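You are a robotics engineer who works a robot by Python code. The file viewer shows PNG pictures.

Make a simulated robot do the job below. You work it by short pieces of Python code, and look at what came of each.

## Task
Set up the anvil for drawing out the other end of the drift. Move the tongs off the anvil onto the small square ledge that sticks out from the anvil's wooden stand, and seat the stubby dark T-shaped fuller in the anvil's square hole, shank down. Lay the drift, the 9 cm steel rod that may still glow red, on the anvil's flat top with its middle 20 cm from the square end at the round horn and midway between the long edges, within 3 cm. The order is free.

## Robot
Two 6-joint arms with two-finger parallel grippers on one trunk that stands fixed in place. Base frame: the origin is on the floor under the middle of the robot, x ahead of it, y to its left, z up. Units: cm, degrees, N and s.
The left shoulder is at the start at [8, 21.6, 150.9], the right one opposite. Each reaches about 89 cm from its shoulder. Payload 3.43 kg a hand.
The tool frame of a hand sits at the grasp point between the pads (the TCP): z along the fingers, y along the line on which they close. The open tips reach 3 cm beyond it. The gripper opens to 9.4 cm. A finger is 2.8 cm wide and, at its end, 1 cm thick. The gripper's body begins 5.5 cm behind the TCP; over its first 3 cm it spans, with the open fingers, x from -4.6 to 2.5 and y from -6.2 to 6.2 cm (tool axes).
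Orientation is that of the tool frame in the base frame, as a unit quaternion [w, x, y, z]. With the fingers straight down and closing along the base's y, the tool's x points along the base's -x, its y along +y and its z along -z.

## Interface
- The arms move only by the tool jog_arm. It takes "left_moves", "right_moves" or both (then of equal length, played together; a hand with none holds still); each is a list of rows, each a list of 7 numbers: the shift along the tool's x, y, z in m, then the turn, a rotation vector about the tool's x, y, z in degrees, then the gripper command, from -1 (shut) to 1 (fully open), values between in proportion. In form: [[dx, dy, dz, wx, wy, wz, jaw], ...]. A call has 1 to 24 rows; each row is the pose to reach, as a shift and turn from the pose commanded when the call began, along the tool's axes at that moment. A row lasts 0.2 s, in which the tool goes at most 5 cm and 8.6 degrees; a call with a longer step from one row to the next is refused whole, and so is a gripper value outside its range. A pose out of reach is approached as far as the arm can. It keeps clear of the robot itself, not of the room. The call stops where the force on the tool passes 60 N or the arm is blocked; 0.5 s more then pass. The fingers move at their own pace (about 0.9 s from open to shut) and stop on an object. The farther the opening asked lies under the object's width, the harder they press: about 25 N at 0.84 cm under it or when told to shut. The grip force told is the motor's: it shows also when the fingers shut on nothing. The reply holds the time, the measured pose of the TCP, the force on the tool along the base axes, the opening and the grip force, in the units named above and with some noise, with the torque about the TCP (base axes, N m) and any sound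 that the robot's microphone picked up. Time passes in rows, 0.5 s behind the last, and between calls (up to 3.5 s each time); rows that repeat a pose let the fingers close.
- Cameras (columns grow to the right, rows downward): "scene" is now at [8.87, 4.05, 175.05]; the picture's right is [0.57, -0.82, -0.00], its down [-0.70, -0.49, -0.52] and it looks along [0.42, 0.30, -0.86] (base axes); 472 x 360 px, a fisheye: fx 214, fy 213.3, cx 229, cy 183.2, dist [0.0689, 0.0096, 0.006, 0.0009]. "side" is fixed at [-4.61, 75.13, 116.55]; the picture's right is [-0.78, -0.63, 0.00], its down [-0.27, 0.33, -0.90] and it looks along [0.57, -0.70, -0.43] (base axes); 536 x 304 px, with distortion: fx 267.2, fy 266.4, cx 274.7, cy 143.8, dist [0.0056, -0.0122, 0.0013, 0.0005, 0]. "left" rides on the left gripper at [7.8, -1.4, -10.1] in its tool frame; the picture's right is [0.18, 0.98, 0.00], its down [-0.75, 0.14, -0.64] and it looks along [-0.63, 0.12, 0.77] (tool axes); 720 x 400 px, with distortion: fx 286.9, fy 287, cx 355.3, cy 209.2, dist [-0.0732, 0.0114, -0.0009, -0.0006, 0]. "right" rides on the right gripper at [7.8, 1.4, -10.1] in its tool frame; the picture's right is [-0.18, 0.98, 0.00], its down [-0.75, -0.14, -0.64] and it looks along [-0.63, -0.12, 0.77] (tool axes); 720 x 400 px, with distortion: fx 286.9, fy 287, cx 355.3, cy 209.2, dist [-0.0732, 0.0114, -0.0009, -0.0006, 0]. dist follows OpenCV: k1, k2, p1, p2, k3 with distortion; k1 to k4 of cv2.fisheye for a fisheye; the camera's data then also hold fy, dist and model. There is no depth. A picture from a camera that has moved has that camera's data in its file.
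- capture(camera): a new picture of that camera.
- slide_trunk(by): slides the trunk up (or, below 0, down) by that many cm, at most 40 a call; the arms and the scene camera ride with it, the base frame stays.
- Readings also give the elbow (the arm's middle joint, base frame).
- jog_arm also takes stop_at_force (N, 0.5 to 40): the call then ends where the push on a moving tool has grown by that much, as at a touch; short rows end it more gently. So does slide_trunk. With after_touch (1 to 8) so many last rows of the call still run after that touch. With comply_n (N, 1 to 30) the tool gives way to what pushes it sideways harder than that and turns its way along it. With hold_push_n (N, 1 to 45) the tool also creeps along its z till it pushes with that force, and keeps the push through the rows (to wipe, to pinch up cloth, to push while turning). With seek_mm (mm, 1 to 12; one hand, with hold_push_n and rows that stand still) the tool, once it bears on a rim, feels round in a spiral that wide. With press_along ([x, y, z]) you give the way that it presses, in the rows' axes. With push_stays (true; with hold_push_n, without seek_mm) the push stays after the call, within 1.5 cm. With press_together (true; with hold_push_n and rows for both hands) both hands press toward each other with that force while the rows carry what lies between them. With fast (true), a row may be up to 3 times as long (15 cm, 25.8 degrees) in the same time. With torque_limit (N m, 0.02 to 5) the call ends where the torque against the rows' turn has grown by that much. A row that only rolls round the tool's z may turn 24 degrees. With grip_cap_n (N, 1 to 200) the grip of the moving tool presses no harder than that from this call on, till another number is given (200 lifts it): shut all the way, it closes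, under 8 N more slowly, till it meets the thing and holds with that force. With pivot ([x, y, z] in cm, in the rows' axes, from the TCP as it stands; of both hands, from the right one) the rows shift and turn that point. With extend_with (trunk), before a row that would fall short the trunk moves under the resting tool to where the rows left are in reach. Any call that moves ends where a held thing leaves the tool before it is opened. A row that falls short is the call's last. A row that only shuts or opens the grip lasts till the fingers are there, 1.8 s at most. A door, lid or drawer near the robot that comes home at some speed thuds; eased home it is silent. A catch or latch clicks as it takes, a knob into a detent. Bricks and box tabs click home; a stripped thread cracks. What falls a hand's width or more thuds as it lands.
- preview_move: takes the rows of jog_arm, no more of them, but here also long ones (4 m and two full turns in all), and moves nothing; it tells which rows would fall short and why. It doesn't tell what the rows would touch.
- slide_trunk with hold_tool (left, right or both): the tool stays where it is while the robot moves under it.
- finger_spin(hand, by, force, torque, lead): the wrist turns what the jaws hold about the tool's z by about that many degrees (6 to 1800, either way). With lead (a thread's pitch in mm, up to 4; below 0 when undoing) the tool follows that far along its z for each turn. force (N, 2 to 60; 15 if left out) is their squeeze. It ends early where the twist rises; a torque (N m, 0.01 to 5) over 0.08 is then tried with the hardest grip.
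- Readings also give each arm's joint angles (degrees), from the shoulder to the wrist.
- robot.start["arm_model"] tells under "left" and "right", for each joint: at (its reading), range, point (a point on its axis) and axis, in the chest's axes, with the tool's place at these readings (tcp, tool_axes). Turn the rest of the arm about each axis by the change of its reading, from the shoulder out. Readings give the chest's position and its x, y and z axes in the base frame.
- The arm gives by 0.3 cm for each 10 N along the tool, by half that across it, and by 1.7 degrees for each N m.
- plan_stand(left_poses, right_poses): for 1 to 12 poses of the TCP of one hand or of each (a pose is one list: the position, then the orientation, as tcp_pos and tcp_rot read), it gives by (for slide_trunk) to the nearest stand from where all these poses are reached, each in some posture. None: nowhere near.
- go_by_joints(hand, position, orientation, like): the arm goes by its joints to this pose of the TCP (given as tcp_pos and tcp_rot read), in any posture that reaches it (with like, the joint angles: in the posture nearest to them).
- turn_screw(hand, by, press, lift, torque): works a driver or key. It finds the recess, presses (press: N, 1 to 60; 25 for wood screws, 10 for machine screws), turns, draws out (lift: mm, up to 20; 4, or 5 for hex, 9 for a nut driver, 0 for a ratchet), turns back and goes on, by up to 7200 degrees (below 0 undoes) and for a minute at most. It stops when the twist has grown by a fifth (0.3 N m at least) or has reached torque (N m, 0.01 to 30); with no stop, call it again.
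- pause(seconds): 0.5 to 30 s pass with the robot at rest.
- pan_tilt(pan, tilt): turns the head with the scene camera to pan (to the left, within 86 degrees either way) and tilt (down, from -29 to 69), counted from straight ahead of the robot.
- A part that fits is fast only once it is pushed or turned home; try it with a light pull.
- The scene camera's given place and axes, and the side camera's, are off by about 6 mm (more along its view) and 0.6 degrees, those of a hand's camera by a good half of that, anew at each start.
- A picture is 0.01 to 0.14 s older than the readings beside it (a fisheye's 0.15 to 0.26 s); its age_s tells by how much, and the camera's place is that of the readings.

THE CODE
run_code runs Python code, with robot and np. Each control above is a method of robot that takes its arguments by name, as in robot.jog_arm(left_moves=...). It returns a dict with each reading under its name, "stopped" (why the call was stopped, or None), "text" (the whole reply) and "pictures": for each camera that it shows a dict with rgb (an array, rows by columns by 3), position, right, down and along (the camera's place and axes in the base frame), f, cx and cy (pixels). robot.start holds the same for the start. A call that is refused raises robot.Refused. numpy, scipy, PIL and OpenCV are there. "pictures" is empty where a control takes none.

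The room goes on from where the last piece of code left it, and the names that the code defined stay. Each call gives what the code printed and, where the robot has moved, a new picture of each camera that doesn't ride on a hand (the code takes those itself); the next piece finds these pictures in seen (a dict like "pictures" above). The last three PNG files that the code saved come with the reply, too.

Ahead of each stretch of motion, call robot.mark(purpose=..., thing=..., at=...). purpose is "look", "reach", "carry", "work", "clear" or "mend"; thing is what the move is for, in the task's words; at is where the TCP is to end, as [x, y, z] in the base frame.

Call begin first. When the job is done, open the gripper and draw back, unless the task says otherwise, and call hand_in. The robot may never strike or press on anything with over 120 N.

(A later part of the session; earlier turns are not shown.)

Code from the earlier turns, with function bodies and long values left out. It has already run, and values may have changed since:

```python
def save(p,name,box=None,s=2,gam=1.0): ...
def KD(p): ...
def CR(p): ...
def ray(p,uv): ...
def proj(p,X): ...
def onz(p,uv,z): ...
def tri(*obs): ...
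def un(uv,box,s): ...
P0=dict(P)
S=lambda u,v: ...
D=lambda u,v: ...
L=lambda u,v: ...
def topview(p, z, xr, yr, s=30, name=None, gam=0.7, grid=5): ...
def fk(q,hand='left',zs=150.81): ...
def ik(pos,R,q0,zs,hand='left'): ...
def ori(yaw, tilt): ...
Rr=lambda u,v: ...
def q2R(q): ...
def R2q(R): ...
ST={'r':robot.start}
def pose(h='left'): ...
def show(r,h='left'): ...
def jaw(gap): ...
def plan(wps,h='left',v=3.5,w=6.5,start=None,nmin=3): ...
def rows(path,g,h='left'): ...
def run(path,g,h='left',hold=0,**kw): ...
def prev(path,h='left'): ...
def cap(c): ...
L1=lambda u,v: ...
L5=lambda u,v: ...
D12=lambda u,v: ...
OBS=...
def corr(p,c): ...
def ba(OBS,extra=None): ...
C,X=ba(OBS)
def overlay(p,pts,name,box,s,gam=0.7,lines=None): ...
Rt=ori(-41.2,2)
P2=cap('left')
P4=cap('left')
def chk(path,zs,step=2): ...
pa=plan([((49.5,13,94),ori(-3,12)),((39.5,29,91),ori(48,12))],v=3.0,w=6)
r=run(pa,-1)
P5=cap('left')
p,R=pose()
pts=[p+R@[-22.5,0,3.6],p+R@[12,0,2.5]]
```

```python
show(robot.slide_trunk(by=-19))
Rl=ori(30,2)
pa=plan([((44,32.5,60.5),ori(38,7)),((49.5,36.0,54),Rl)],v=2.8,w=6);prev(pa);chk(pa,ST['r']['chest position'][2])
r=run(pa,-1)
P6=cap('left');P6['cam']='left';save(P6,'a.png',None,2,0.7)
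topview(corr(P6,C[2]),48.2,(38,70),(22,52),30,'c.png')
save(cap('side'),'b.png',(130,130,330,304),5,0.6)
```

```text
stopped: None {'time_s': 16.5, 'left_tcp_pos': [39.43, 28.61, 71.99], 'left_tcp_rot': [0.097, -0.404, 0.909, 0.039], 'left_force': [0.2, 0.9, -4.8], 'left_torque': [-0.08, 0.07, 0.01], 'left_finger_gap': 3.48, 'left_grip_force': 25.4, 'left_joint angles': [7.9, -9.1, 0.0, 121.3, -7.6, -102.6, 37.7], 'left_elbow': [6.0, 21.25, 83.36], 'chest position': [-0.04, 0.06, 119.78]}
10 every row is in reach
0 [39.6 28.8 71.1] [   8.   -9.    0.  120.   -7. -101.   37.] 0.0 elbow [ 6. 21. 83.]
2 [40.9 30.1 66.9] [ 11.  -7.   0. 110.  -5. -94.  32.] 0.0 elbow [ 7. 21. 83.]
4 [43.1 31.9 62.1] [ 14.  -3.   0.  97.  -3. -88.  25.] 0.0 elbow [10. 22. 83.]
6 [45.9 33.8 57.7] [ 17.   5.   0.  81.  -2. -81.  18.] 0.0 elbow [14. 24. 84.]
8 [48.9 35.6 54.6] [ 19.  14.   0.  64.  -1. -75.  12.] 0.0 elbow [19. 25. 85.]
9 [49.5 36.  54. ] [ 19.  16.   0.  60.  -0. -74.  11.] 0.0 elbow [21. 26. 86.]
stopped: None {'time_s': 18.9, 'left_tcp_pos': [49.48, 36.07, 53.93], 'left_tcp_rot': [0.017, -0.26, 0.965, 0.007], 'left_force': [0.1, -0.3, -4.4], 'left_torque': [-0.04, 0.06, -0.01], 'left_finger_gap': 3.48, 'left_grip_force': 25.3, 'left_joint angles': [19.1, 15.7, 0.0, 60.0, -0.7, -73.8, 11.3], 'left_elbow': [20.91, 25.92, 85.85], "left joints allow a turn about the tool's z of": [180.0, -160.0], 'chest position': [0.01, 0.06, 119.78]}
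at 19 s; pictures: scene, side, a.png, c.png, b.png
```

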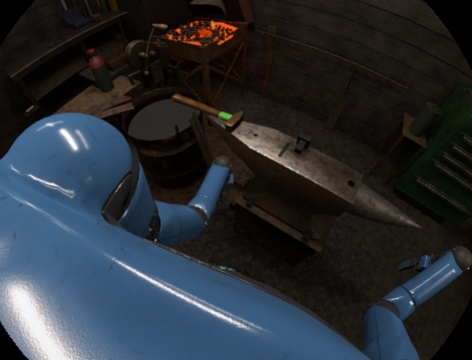

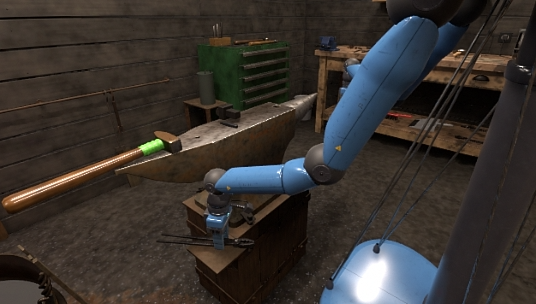

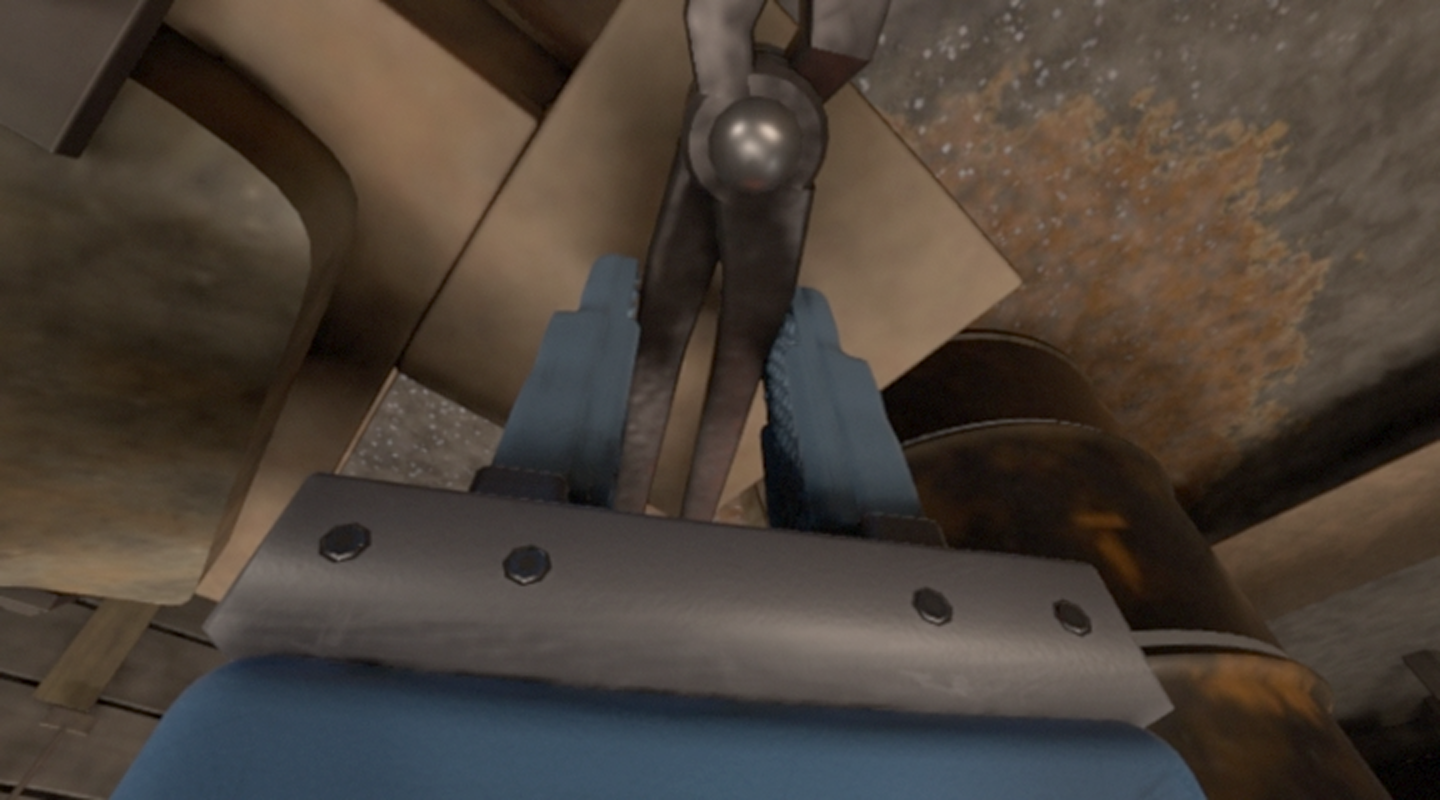

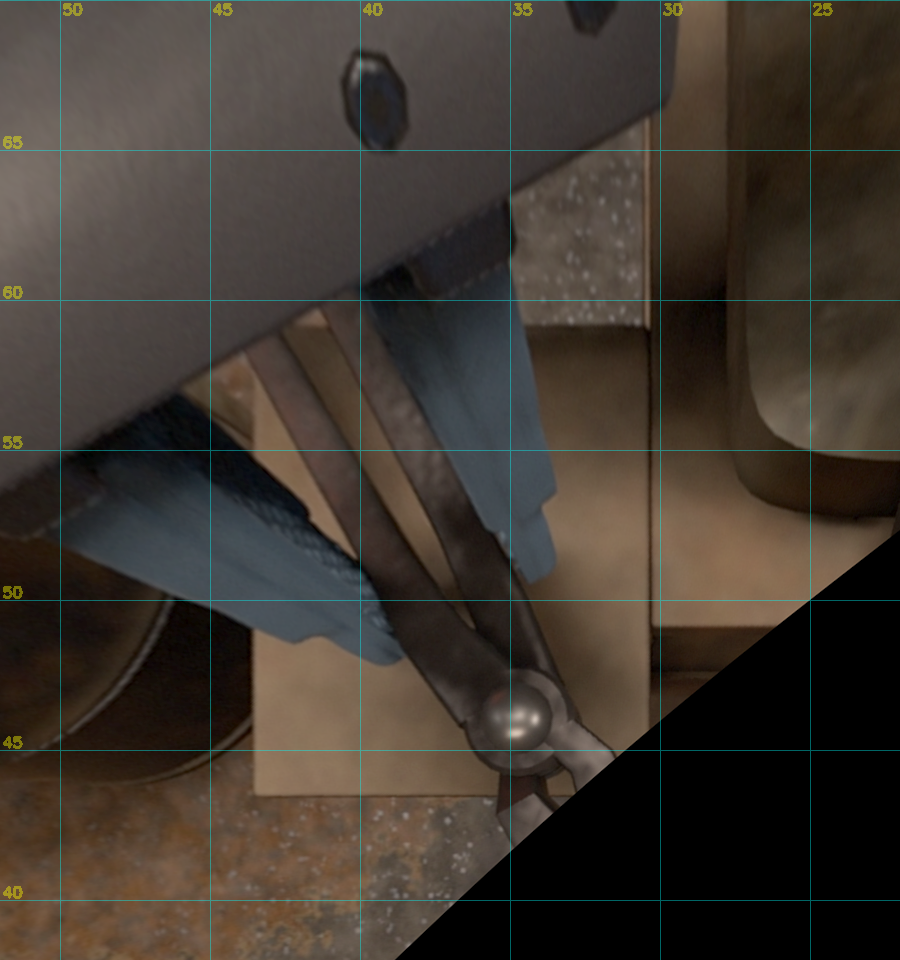

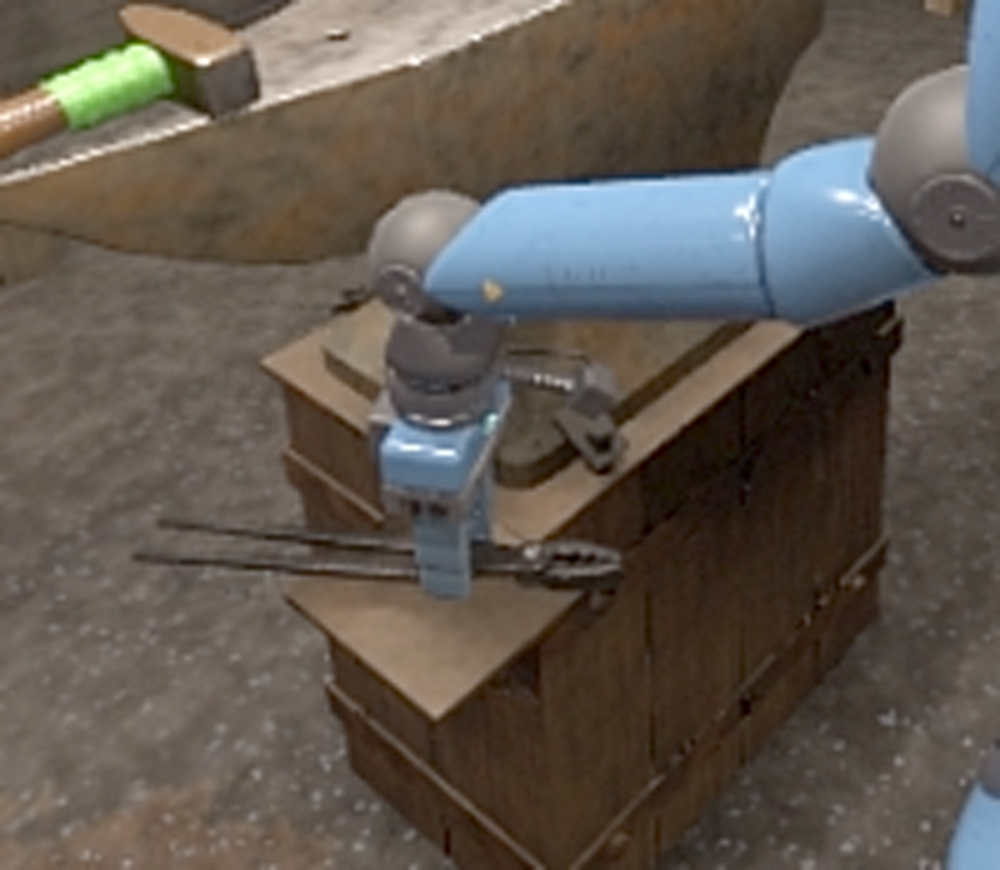

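```python
p,R=pose()
pa=[(np.array([49.8,36.2,z]),Rl) for z in np.arange(53.5,50.5,-0.4)]
r=run(pa,-1,stop_at_force=5)
save(cap('left'),'a.png',None,2,0.7)
```

```text
stopped: stopped in row 8 (left hand): the force on the tool changed by as much as was asked; the commanded pose now lies on the row's line, as far along as the tool got {'time_s': 20.9, 'left_tcp_pos': [49.79, 36.23, 51.76], 'left_tcp_rot': [0.017, -0.26, 0.965, 0.007], 'left_force': [0.9, 0.0, -3.1], 'left_torque': [-0.06, 0.05, -0.03], 'left_finger_gap': 3.48, 'left_grip_force': 24.9, 'left_joint angles': [19.1, 18.5, 0.0, 51.5, -0.7, -68.0, 11.4], 'left_elbow': [22.11, 26.62, 86.6], "left joints allow a turn about the tool's z of": [180.0, -160.0], 'chest position': [-0.02, 0.04, 119.77]}
  > stopped in row 8 (left hand): the force on the tool changed by as much as was asked; the commanded pose now lies on the row's line, as far along as the tool got
at 21 s; pictures: scene, side, a.png
```

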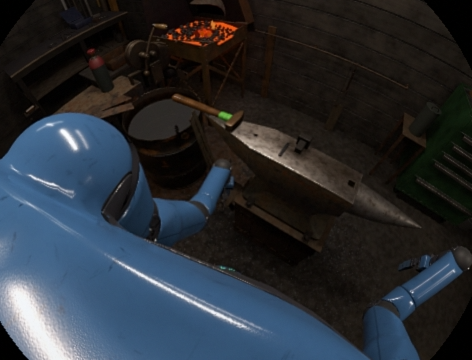

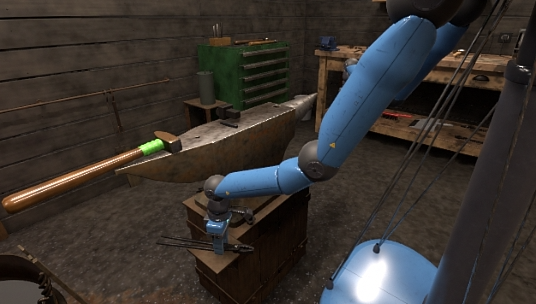

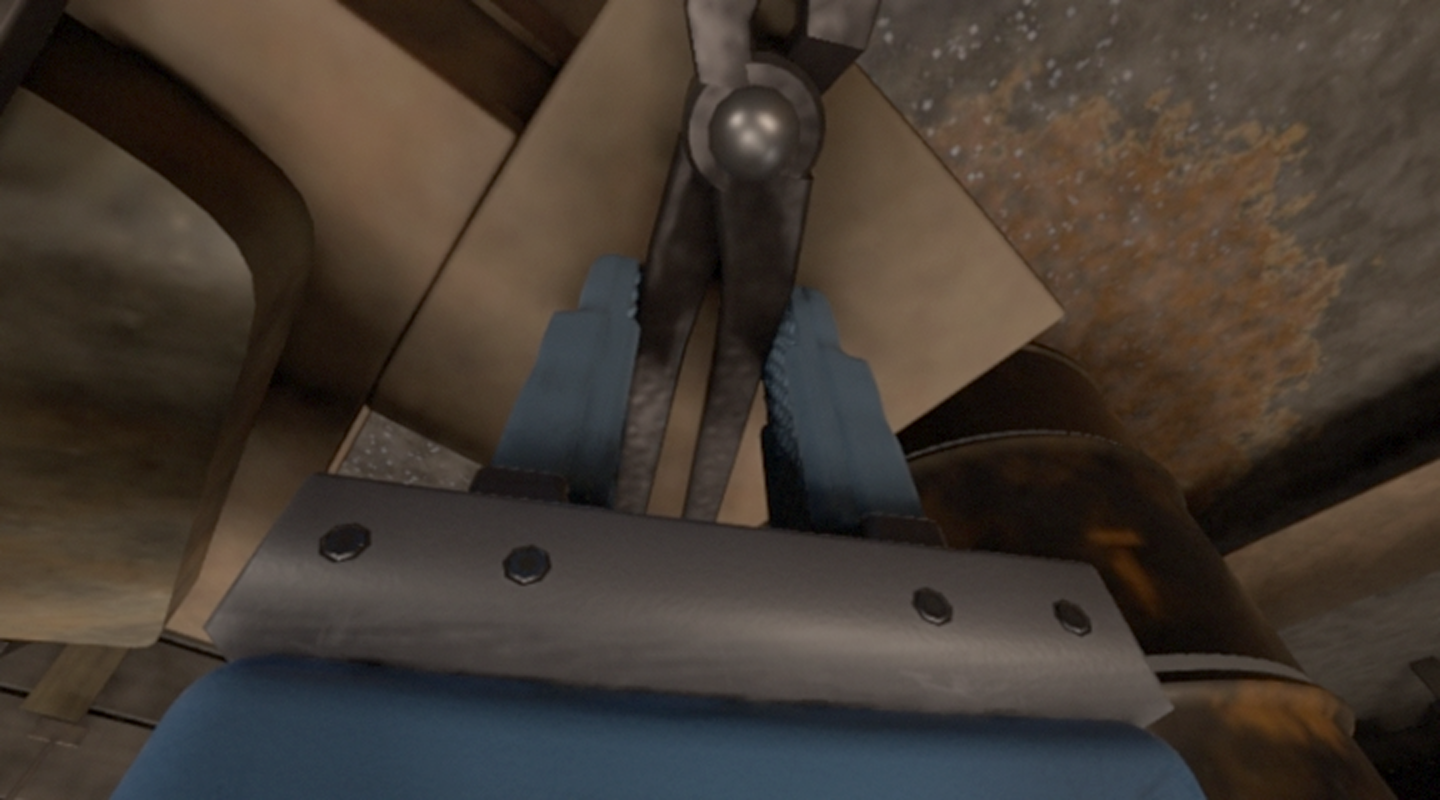

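```python
robot.mark(purpose='clear',thing='tongs',at=[46,33,64])
p,R=pose()
pa=[(p+[0,0,-0.1],Rl)]*4+plan([(p+[0,0,3],Rl),((46,33,64),ori(24,10))],v=2.8)
r=run(pa,jaw(8))
P7=cap('left');P7['cam']='left';save(P7,'a.png',None,2,0.7)
save(cap('side'),'b.png',(130,130,330,304),5,0.6)
pa=plan([((46,26,84),ori(12,27)),((55,18,92.5),ori(4,28)),((65,12.6,93),ori(0,15)),((69.5,11.83,92.5),ori(0,4))],v=3.6);prev(pa);chk(pa,119.8,1)
```

```text
stopped: None {'time_s': 23.5, 'left_tcp_pos': [45.85, 33.02, 63.88], 'left_tcp_rot': [0.082, -0.208, 0.974, 0.018], 'left_force': [-0.5, -1.0, 0.2], 'left_torque': [-0.01, -0.04, -0.03], 'left_finger_gap': 7.98, 'left_grip_force': 0.0, 'left_joint angles': [16.4, 0.7, 0.0, 96.7, -1.1, -87.9, 7.6], 'left_elbow': [12.05, 22.8, 83.82], "left joints allow a turn about the tool's z of": [180.0, -160.0], 'chest position': [-0.06, 0.02, 119.78]}
18 left hand would fall short: row 11, 13, 14, 15, 16, 17, 18 (row 11: joint 5 at its end (1 is at the shoulder); short by 2.3 cm and 1.0 degrees; another posture of the arm reaches the last pose; with extend_with the robot looks for a place from which the rows are in reach)
0 [45.9 32.8 65. ] [ 16.   0.   0.  99.  -1. -89.   8.] 0.0 elbow [12. 23. 84.]
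1 [45.9 32.4 67.2] [ 15.  -1.   0. 104.  -2. -90.   7.] 0.0 elbow [11. 22. 84.]
2 [45.9 31.5 70.5] [ 14.  -3.   0. 111.  -2. -92.   7.] 0.0 elbow [10. 22. 83.]
3 [45.9 30.6 73.8] [ 12.  -4.   0. 118.  -2. -94.   6.] 0.0 elbow [ 9. 22. 83.]
4 [45.9 29.4 77. ] [ 10.  -4.   0. 123.  -2. -97.   6.] 0.0 elbow [ 9. 22. 83.]
5 [45.9 28.1 80.1] [   8.   -3.    0.  128.   -3. -100.    6.] 0.0 elbow [10. 22. 83.]
6 [46.  26.5 83.1] [   6.   -2.    0.  132.   -3. -104.    5.] 0.0 elbow [11. 22. 83.]
7 [46.5 24.8 85.9] [   3.    2.    0.  135.   -4. -109.    6.] 0.0 elbow [13. 22. 84.]
8 [48.1 23.  88.3] [  -0.    7.    0.  134.   -5. -113.    6.] 0.0 elbow [16. 22. 84.]
9 [50.3 21.3 90.3] [  -3.   12.    0.  132.   -5. -116.    6.] 0.0 elbow [19. 21. 85.]
10 [52.8 19.5 91.8] [  -5.   17.    0.  128.   -5. -117.    7.] 0.0 elbow [22. 20. 86.]
11 [55.5 17.7 92.5] [  -7.   21.    0.  123.   -5. -116.    7.] 0.0 elbow [24. 20. 87.]
12 [58.3 15.8 92.8] [  -8.   26.    0.  115.   -5. -116.    7.] 0.0 elbow [27. 19. 89.]
13 [61.3 14.1 92.9] [  -9.   32.    0.  106.   -4. -117.    8.] 0.0 elbow [30. 18. 91.]
14 [64.4 12.8 93. ] [ -10.   39.    0.   94.   -3. -117.    8.] 0.0 elbow [33. 17. 94.]
15 [67.3 12.1 92.9] [ -10.   46.    0.   80.   -2. -116.    9.] 0.0 elbow [36. 17. 97.]
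16 [68.8 11.9 92.6] [  -9.   51.    0.   70.   -1. -115.    9.] 0.0 elbow [ 38.  17. 100.]
17 [69.5 11.8 92.5] [  -9.   53.    0.   65.   -1. -115.    9.] 0.0 elbow [ 39.  17. 101.]
at 23 s; pictures: scene, side, a.png, b.png
```

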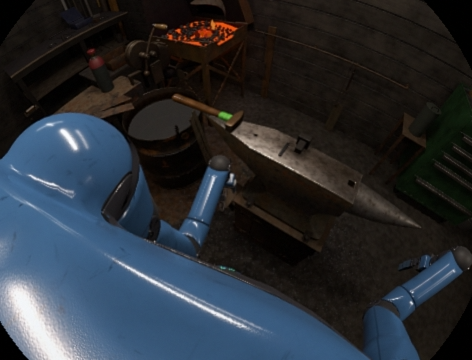

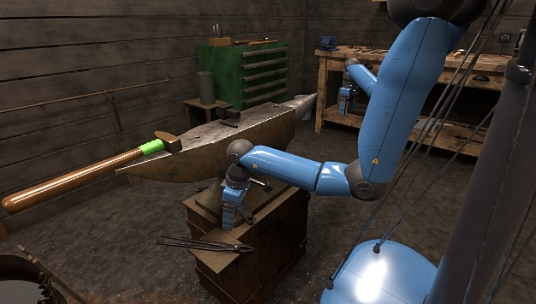

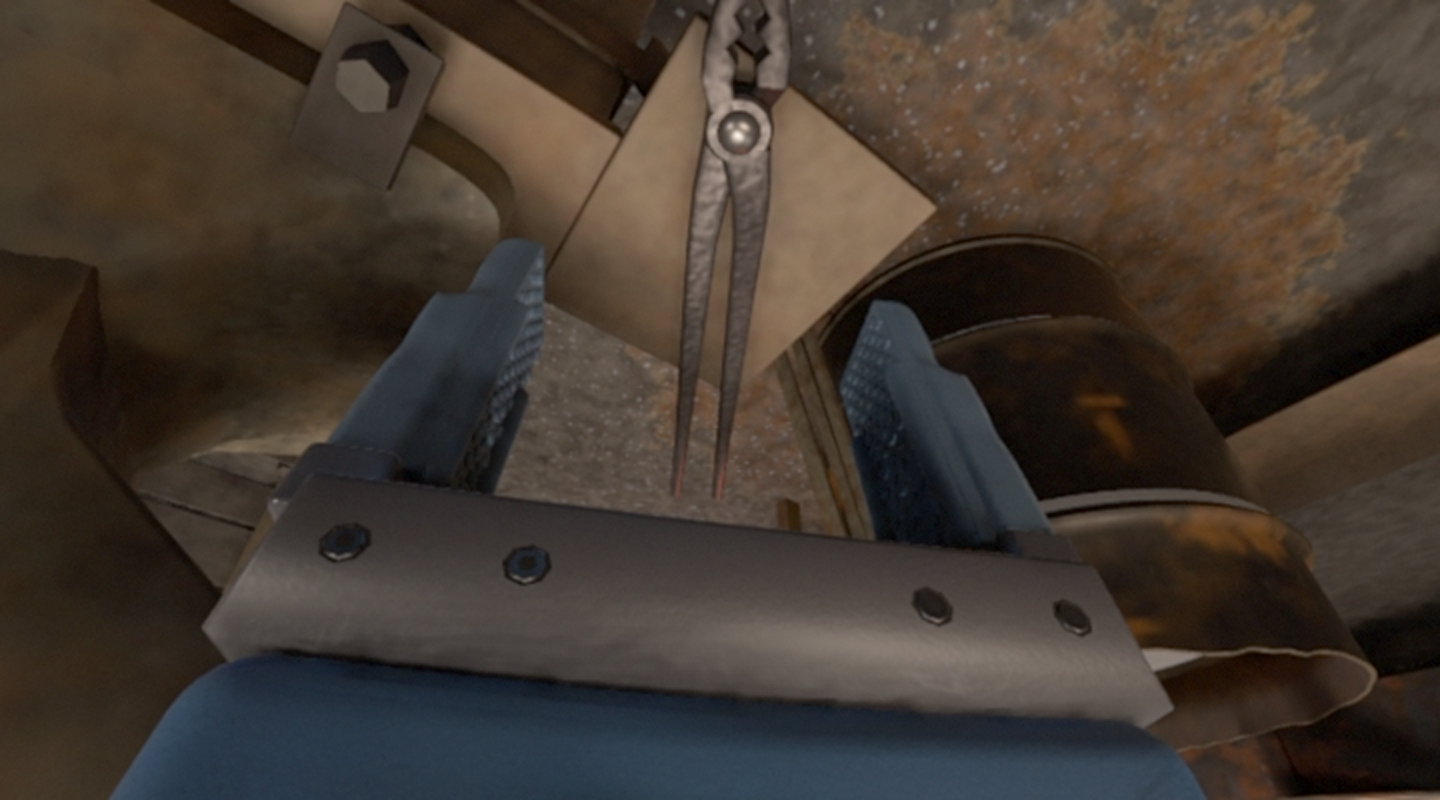

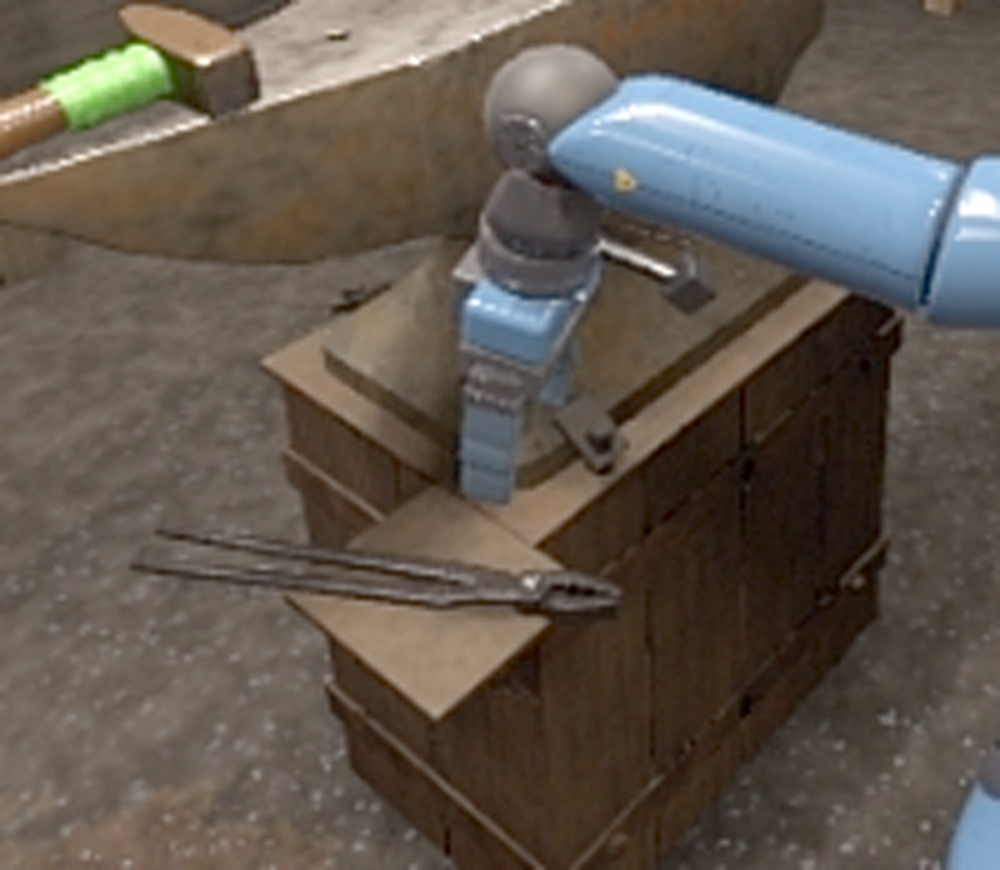

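```python
robot.mark(purpose='reach',thing='fuller',at=[71.4,11.8,86.3])
pa=plan([((46.5,25.5,83),ori(12,31)),((55,17,91),ori(4,32)),((67,11.83,91),ori(0,13))],v=3.6)
t=robot.preview_move(left_moves=rows(pa,0))['text'];print(t)
if t.startswith('every'):
    r=run(pa,jaw(8))
    P8=cap('left');P8['cam']='left';save(P8,'a.png',None,2,0.7)
    save(P8,'b.png',(250,0,500,260),4,0.6)
    save(P8,'c.png',(0,0,200,240),5,0.7)
```

```text
every row is in reach
stopped: None {'time_s': 27.1, 'left_tcp_pos': [66.74, 12.0, 91.19], 'left_tcp_rot': [0.116, 0.001, 0.993, -0.002], 'left_force': [0.6, -0.2, 0.5], 'left_torque': [0.03, -0.03, -0.03], 'left_finger_gap': 7.98, 'left_grip_force': 0.1, 'left_joint angles': [-9.8, 42.1, 0.0, 83.9, -2.1, -112.8, 8.7], 'left_elbow': [34.72, 16.98, 95.45], "left joints allow a turn about the tool's z of": [180.0, -160.0], 'chest position': [-0.03, 0.03, 119.78]}
at 27 s; pictures: scene, side, a.png, b.png, c.png
```

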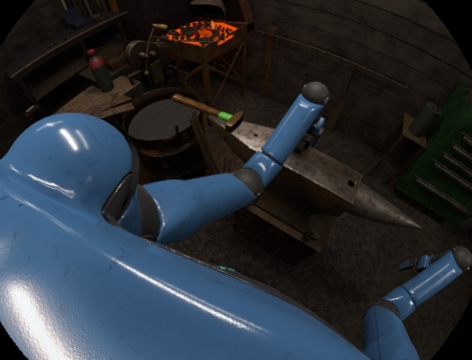

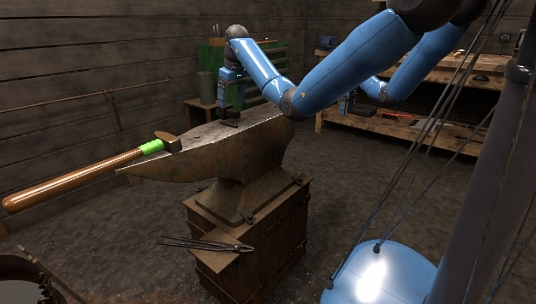

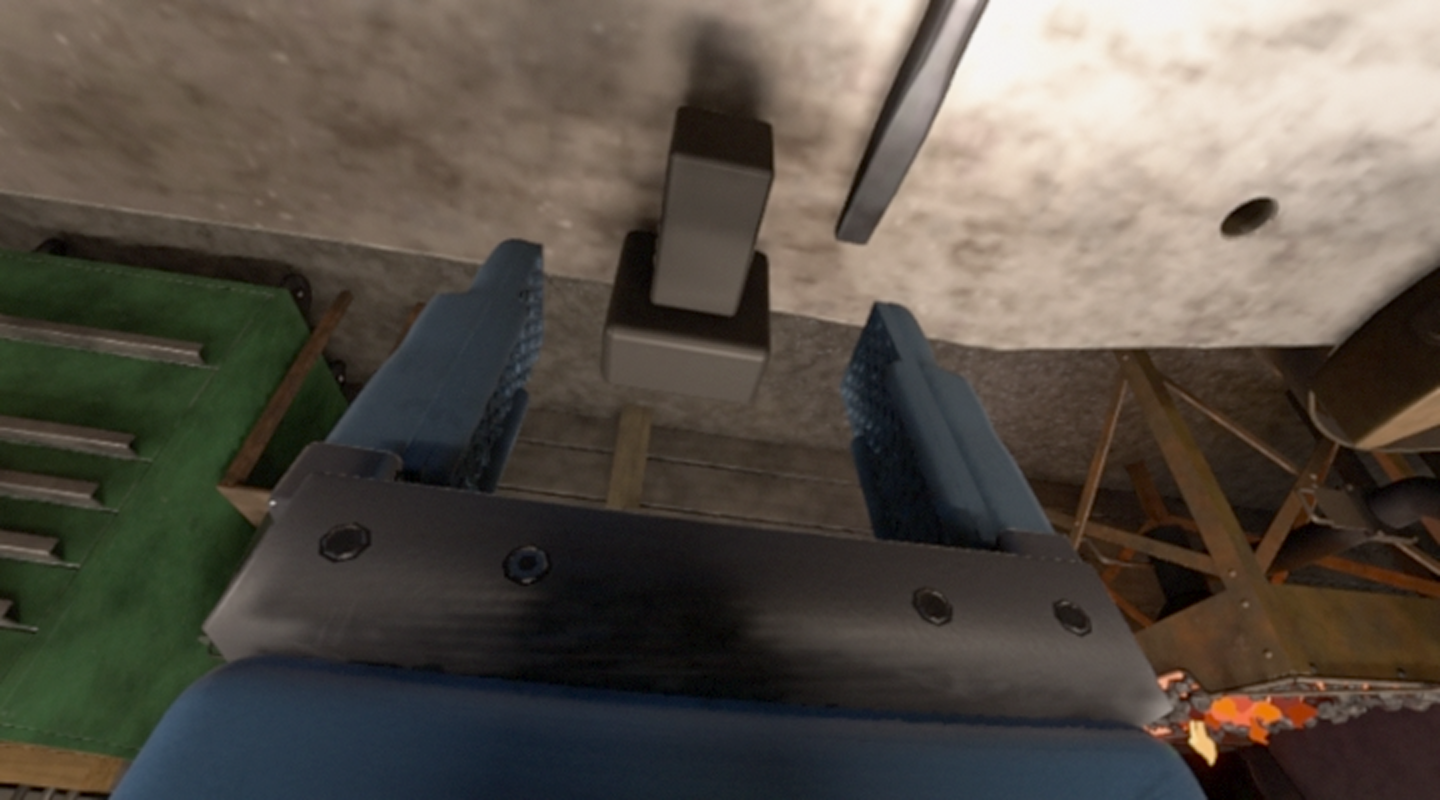

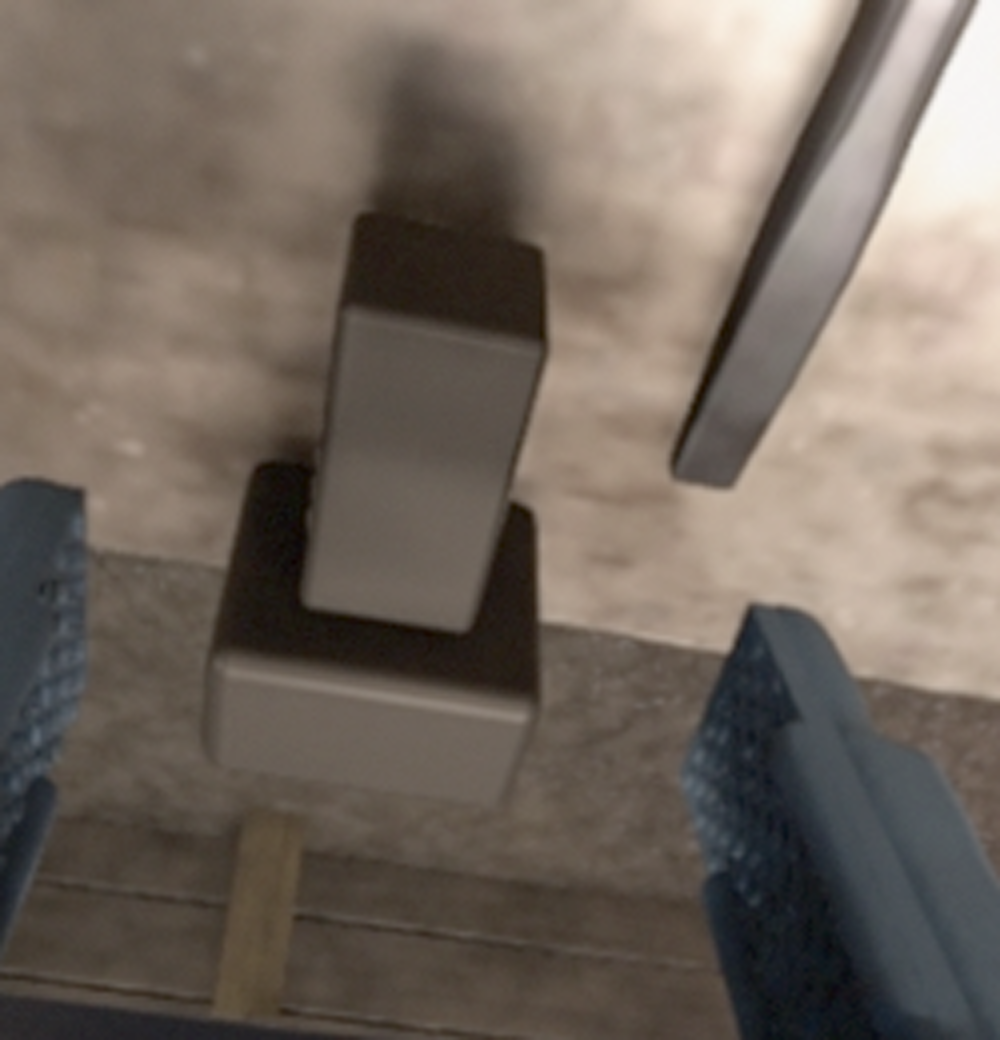

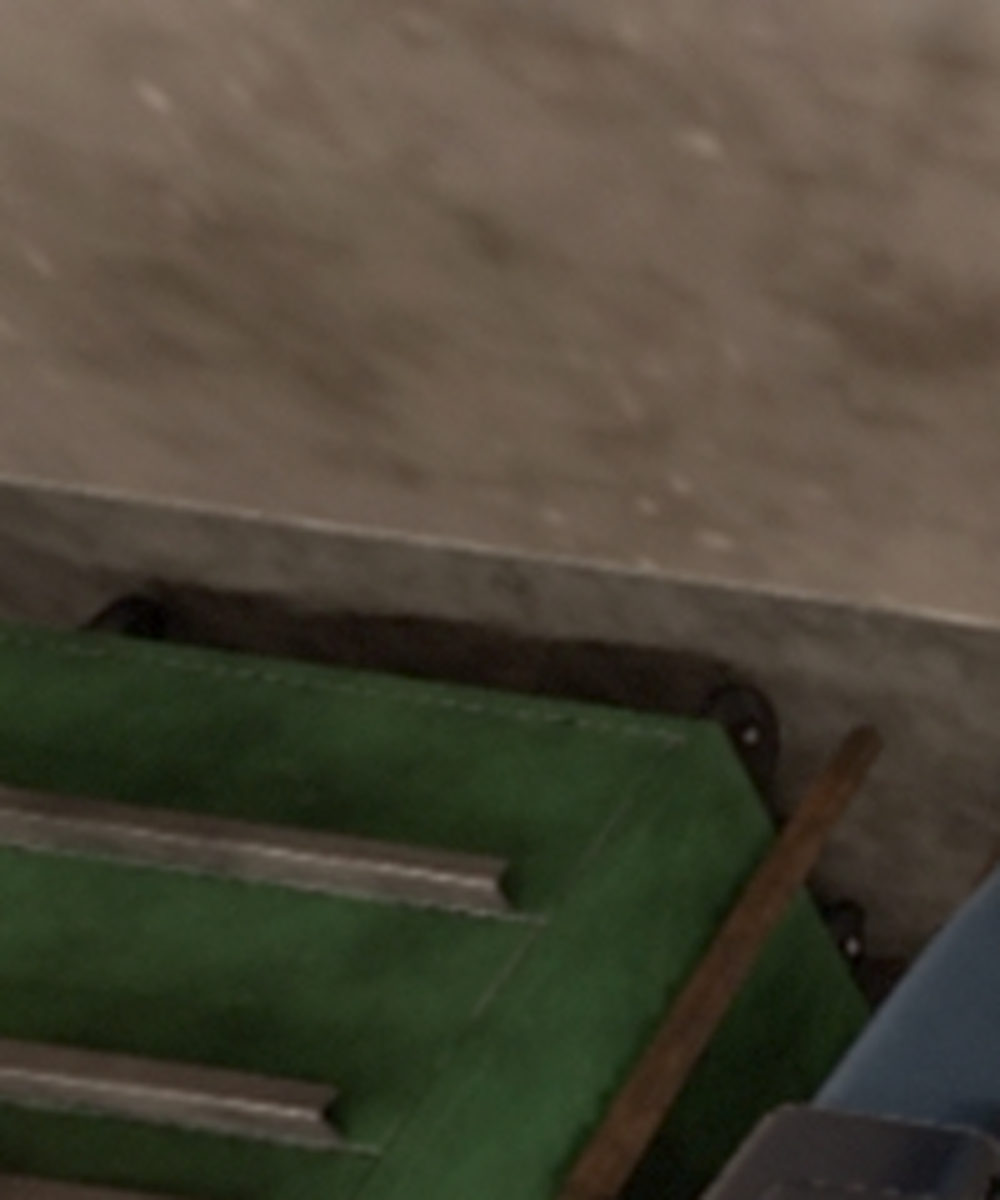

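```python
mk=lambda P_,box=(0,0),s=2:(lambda u,v:(P_,un((u,v),box,s)))
L8=mk(P8,(250,0),4);L8f=mk(P8);L2=mk(P2);L4=mk(P4);L5f=mk(P5);L6=mk(P6);L7=mk(P7)
OBS['pritchel']+=[L8f(1249,217),L5f(326,428)]
OBS['corner']+=[L2(263,425),L4(390,324)]
OBS['horn']+=[L2(122,674),L4(217,577)]
OBS['pivot']+=[L2(763,146)]
OBS['sh_end_TR']+=[L8(339,303),L2(1320,291),L4(1086,208)]
OBS['sh_end_TL']+=[L8(547,344),L4(1175,165)]
OBS['sh_end_BR']+=[L8(356,211),L2(1228,232),L4(1052,174)]
OBS['sh_end_BL']+=[L8(544,246),L2(1364,175),L4(1128,136)]
OBS['sh_root_TR']+=[L8(301,606),L2(1295,454),L4(1103,323)]
OBS['sh_root_TL']+=[L8(473,633),L2(1424,412),L4(1182,291)]
OBS['ledge4']+=[L6(398,370)]
OBS['ledge1']+=[L7(697,14)]
OBS['ledge2']=[L6(1024,283),L7(937,207),D(508,855)]
OBS['hardy_FL']=[L1(601,363),L5(52,533)]
C,X=ba(OBS,lambda d,C:[(d['pritchel'][2]-82.05)/0.1])
P8c=corr(P8,C[2])
def boxpts(x0,x1,y0,y1,z0,z1): return [(x,y,z) for x in(x0,x1) for y in(y0,y1) for z in(z0,z1)]
E=[(0,1),(2,3),(4,5),(6,7),(0,2),(1,3),(4,6),(5,7),(0,4),(1,5),(2,6),(3,7)]
E2=E+[(a+8,b+8) for a,b in E]
cy=np.mean([X[k][1] for k in X if k.startswith('sh_')]);print(cy)
FP=boxpts(64.25,69.25,cy-1.28,cy+1.28,84.55-1.28,84.55+1.28)+boxpts(69.25,71.9,cy-2.5,cy+2.5,82.05,87.05)
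ridge=[(71.9+2*np.cos(a),cy+2.5,84.55+2*np.sin(a)) for a in np.linspace(-1.57,1.57,9)]
overlay(P8c,FP,'a.png',(280,30,420,230),5,0.6,E2)
overlay(corr(P4,C[2]),FP,'b.png',(490,50,640,230),6,0.5,E2)
overlay(corr(P0['side'],C[1]),FP+ridge,'c.png',(210,95,250,125),25,0.5,E2)
```

```text
[[-0.01 -0.08 -0.2   0.   -0.01  0.18]
 [-0.26  0.06  0.05  0.16  0.02  0.32]
 [ 0.03  0.36  0.42 -0.26 -0.04  0.16]
 [-0.02  0.22 -0.01 -0.29  0.05  0.21]]
pritchel [64.59 29.84 82.05] [0.3, 0.6, 0.6, 0.6, 2.8]
drift_far [68.41 16.9  82.37] [0.3, 0.0, 0.0]
drift_near [60.2  16.73 82.83] [0.3, 0.5, 0.1]
hardy [ 65.59 -11.5   82.08] [0.1, 0.6, 0.0]
hardy_FL [ 66.67 -10.48  82.07] [0.2, 0.2]
corner [ 57.63 -14.76  82.09] [0.2, 0.6, 0.2, 0.5, 0.9, 0.5]
horn [ 64.99 -44.96  81.5 ] [0.6, 0.4, 0.2, 0.5, 0.3, 0.6]
pivot [57.99  2.55 83.91] [0.6, 0.3, 0.3, 0.5, 0.4]
rein1 [ 81.2  -11.51  82.55] [0.6, 0.9, 0.4, 1.3]
rein2 [ 74.79 -18.72  82.61] [2.4, 0.2, 0.2, 0.3]
sh_end_TR [64.59 10.53 85.95] [0.1, 0.5, 0.3, 0.5, 0.3, 2.4]
sh_end_TL [64.6  13.07 85.97] [0.6, 0.4, 0.6, 0.3, 1.5]
sh_end_BR [64.64 10.53 83.36] [0.4, 0.2, 0.6, 0.3, 2.1]
sh_end_BL [64.55 13.06 83.5 ] [0.5, 0.3, 0.7, 0.2, 0.3, 0.8]
sh_root_TR [69.4  10.49 86.05] [0.2, 1.0, 0.4, 0.0, 0.6]
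sh_root_TL [69.4  13.1  86.05] [0.5, 1.1, 1.0, 0.3, 0.8]
col_TR [69.7   9.33 87.02] [0.8, 0.3, 0.4]
ledge3 [58.71 43.38 48.31] [0.4, 0.4, 0.3]
ledge4 [59.11 30.63 48.58] [0.7, 1.1, 0.2]
ledge1 [43.67 30.79 48.64] [0.7, 0.3, 0.1]
ledge2 [43.65 43.61 48.66] [0.5, 1.3, 0.2]
11.796558729835851
at 27 s; pictures: a.png, b.png, c.png
```

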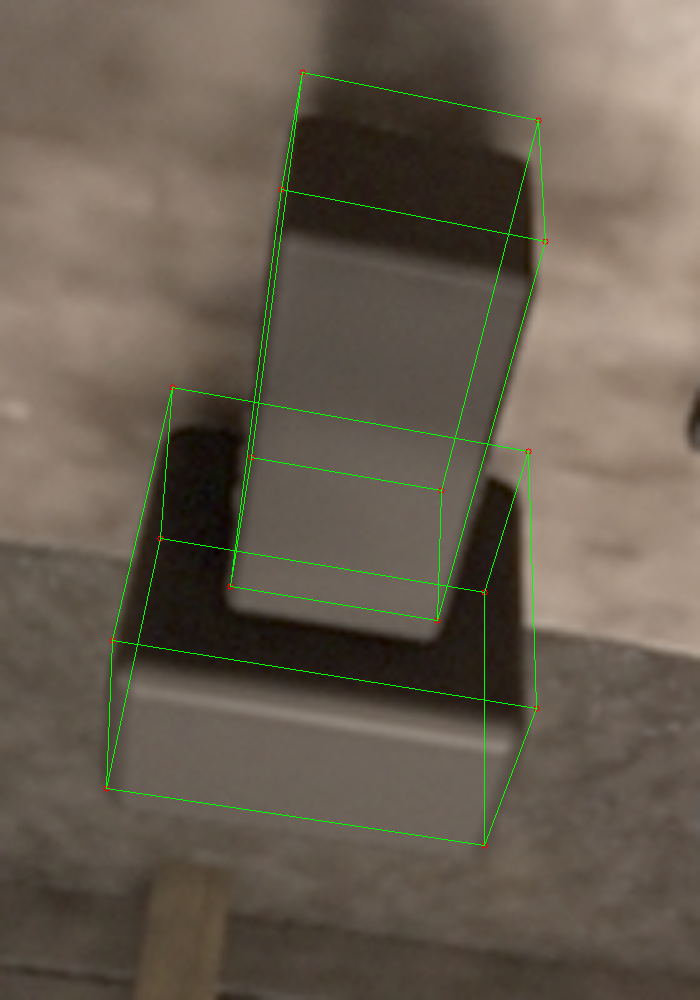

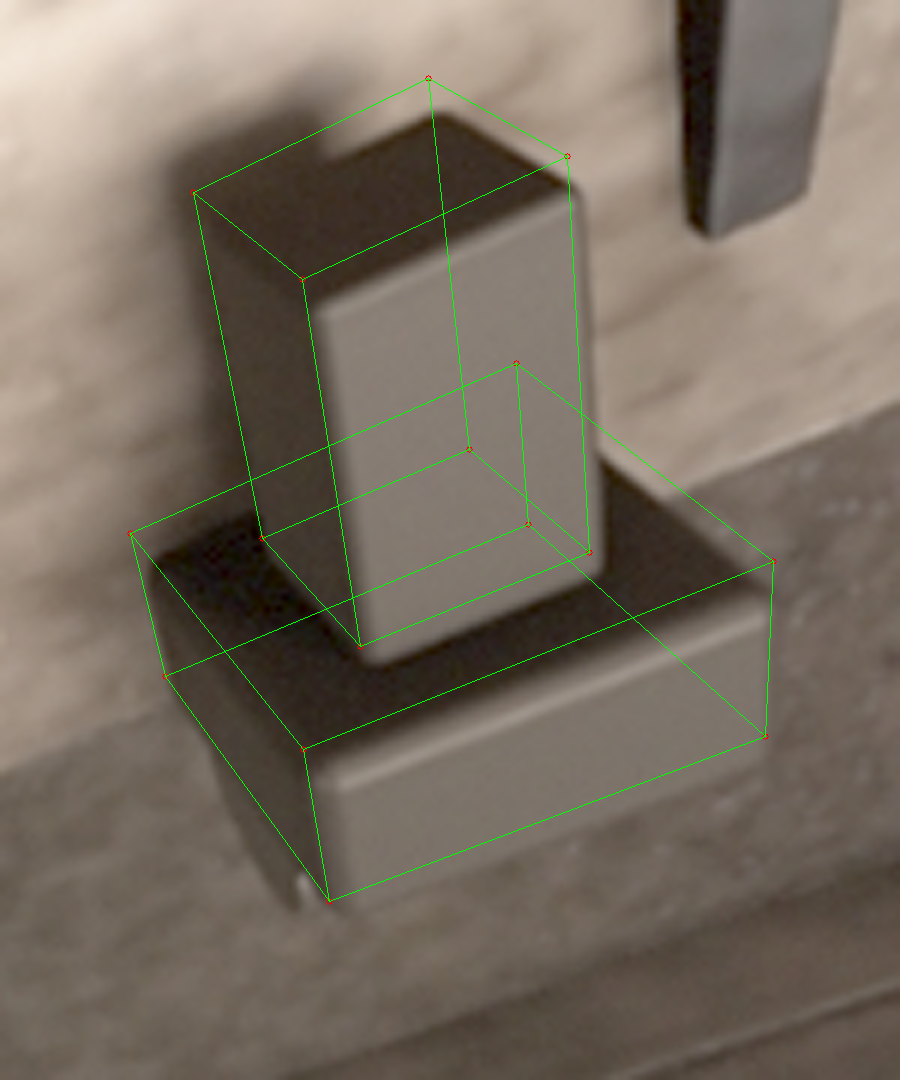

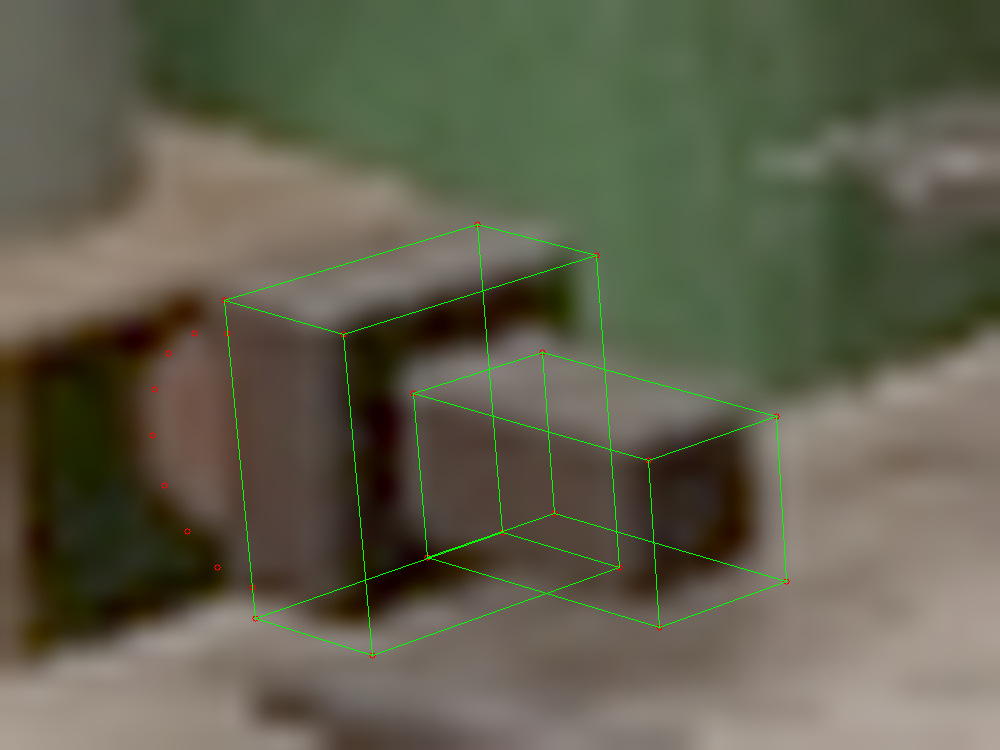

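```python
Rf=ori(0,-5);Gf=np.array([71.65,11.8,86.3])
pa=plan([((70.6,11.8,89),ori(0,1)),(Gf,Rf)],v=2.0,w=4.5)
t=robot.preview_move(left_moves=rows(pa,0))['text'];print(t);chk(pa,119.8,1)
if t.startswith('every'):
    r=run(pa,jaw(8))
    P9=cap('left');P9['cam']='left';save(P9,'a.png',None,2,0.7)
    save(cap('side'),'b.png',(195,65,275,135),12,0.6)
```

```text
every row is in reach
0 [67.2 12.  91.1] [ -10.   43.    0.   81.   -2. -113.    9.] 0.0 elbow [35. 17. 96.]
1 [68.2 11.9 90.9] [ -10.   46.    0.   76.   -2. -113.    9.] 0.0 elbow [36. 17. 97.]
2 [69.4 11.8 90.2] [  -9.   50.    0.   67.   -1. -111.    9.] 0.0 elbow [38. 17. 99.]
3 [70.4 11.8 89.2] [  -9.   54.    0.   57.   -0. -109.    9.] 0.0 elbow [ 39.  17. 102.]
4 [71.2 11.8 87.9] [  -9.   59.    0.   45.    0. -106.    9.] 0.0 elbow [ 41.  17. 104.]
5 [71.5 11.8 86.8] [  -9.   62.    0.   36.    1. -103.    9.] 0.0 elbow [ 41.  17. 106.]
6 [71.6 11.8 86.3] [  -9.   64.    0.   31.    1. -100.    9.] 0.0 elbow [ 42.  17. 107.]
stopped: None {'time_s': 28.8, 'left_tcp_pos': [71.66, 11.69, 86.34], 'left_tcp_rot': [-0.043, 0.001, 0.999, -0.002], 'left_force': [-0.4, 0.0, 0.1], 'left_torque': [0.0, 0.04, -0.03], 'left_finger_gap': 7.98, 'left_grip_force': 0.1, 'left_joint angles': [-8.4, 64.1, 0.0, 31.6, 0.9, -100.6, 8.4], 'left_elbow': [41.82, 16.6, 107.43], "left joints allow a turn about the tool's z of": [180.0, -160.0], 'chest position': [-0.04, 0.02, 119.78]}
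at 29 s; pictures: scene, side, a.png, b.png
```

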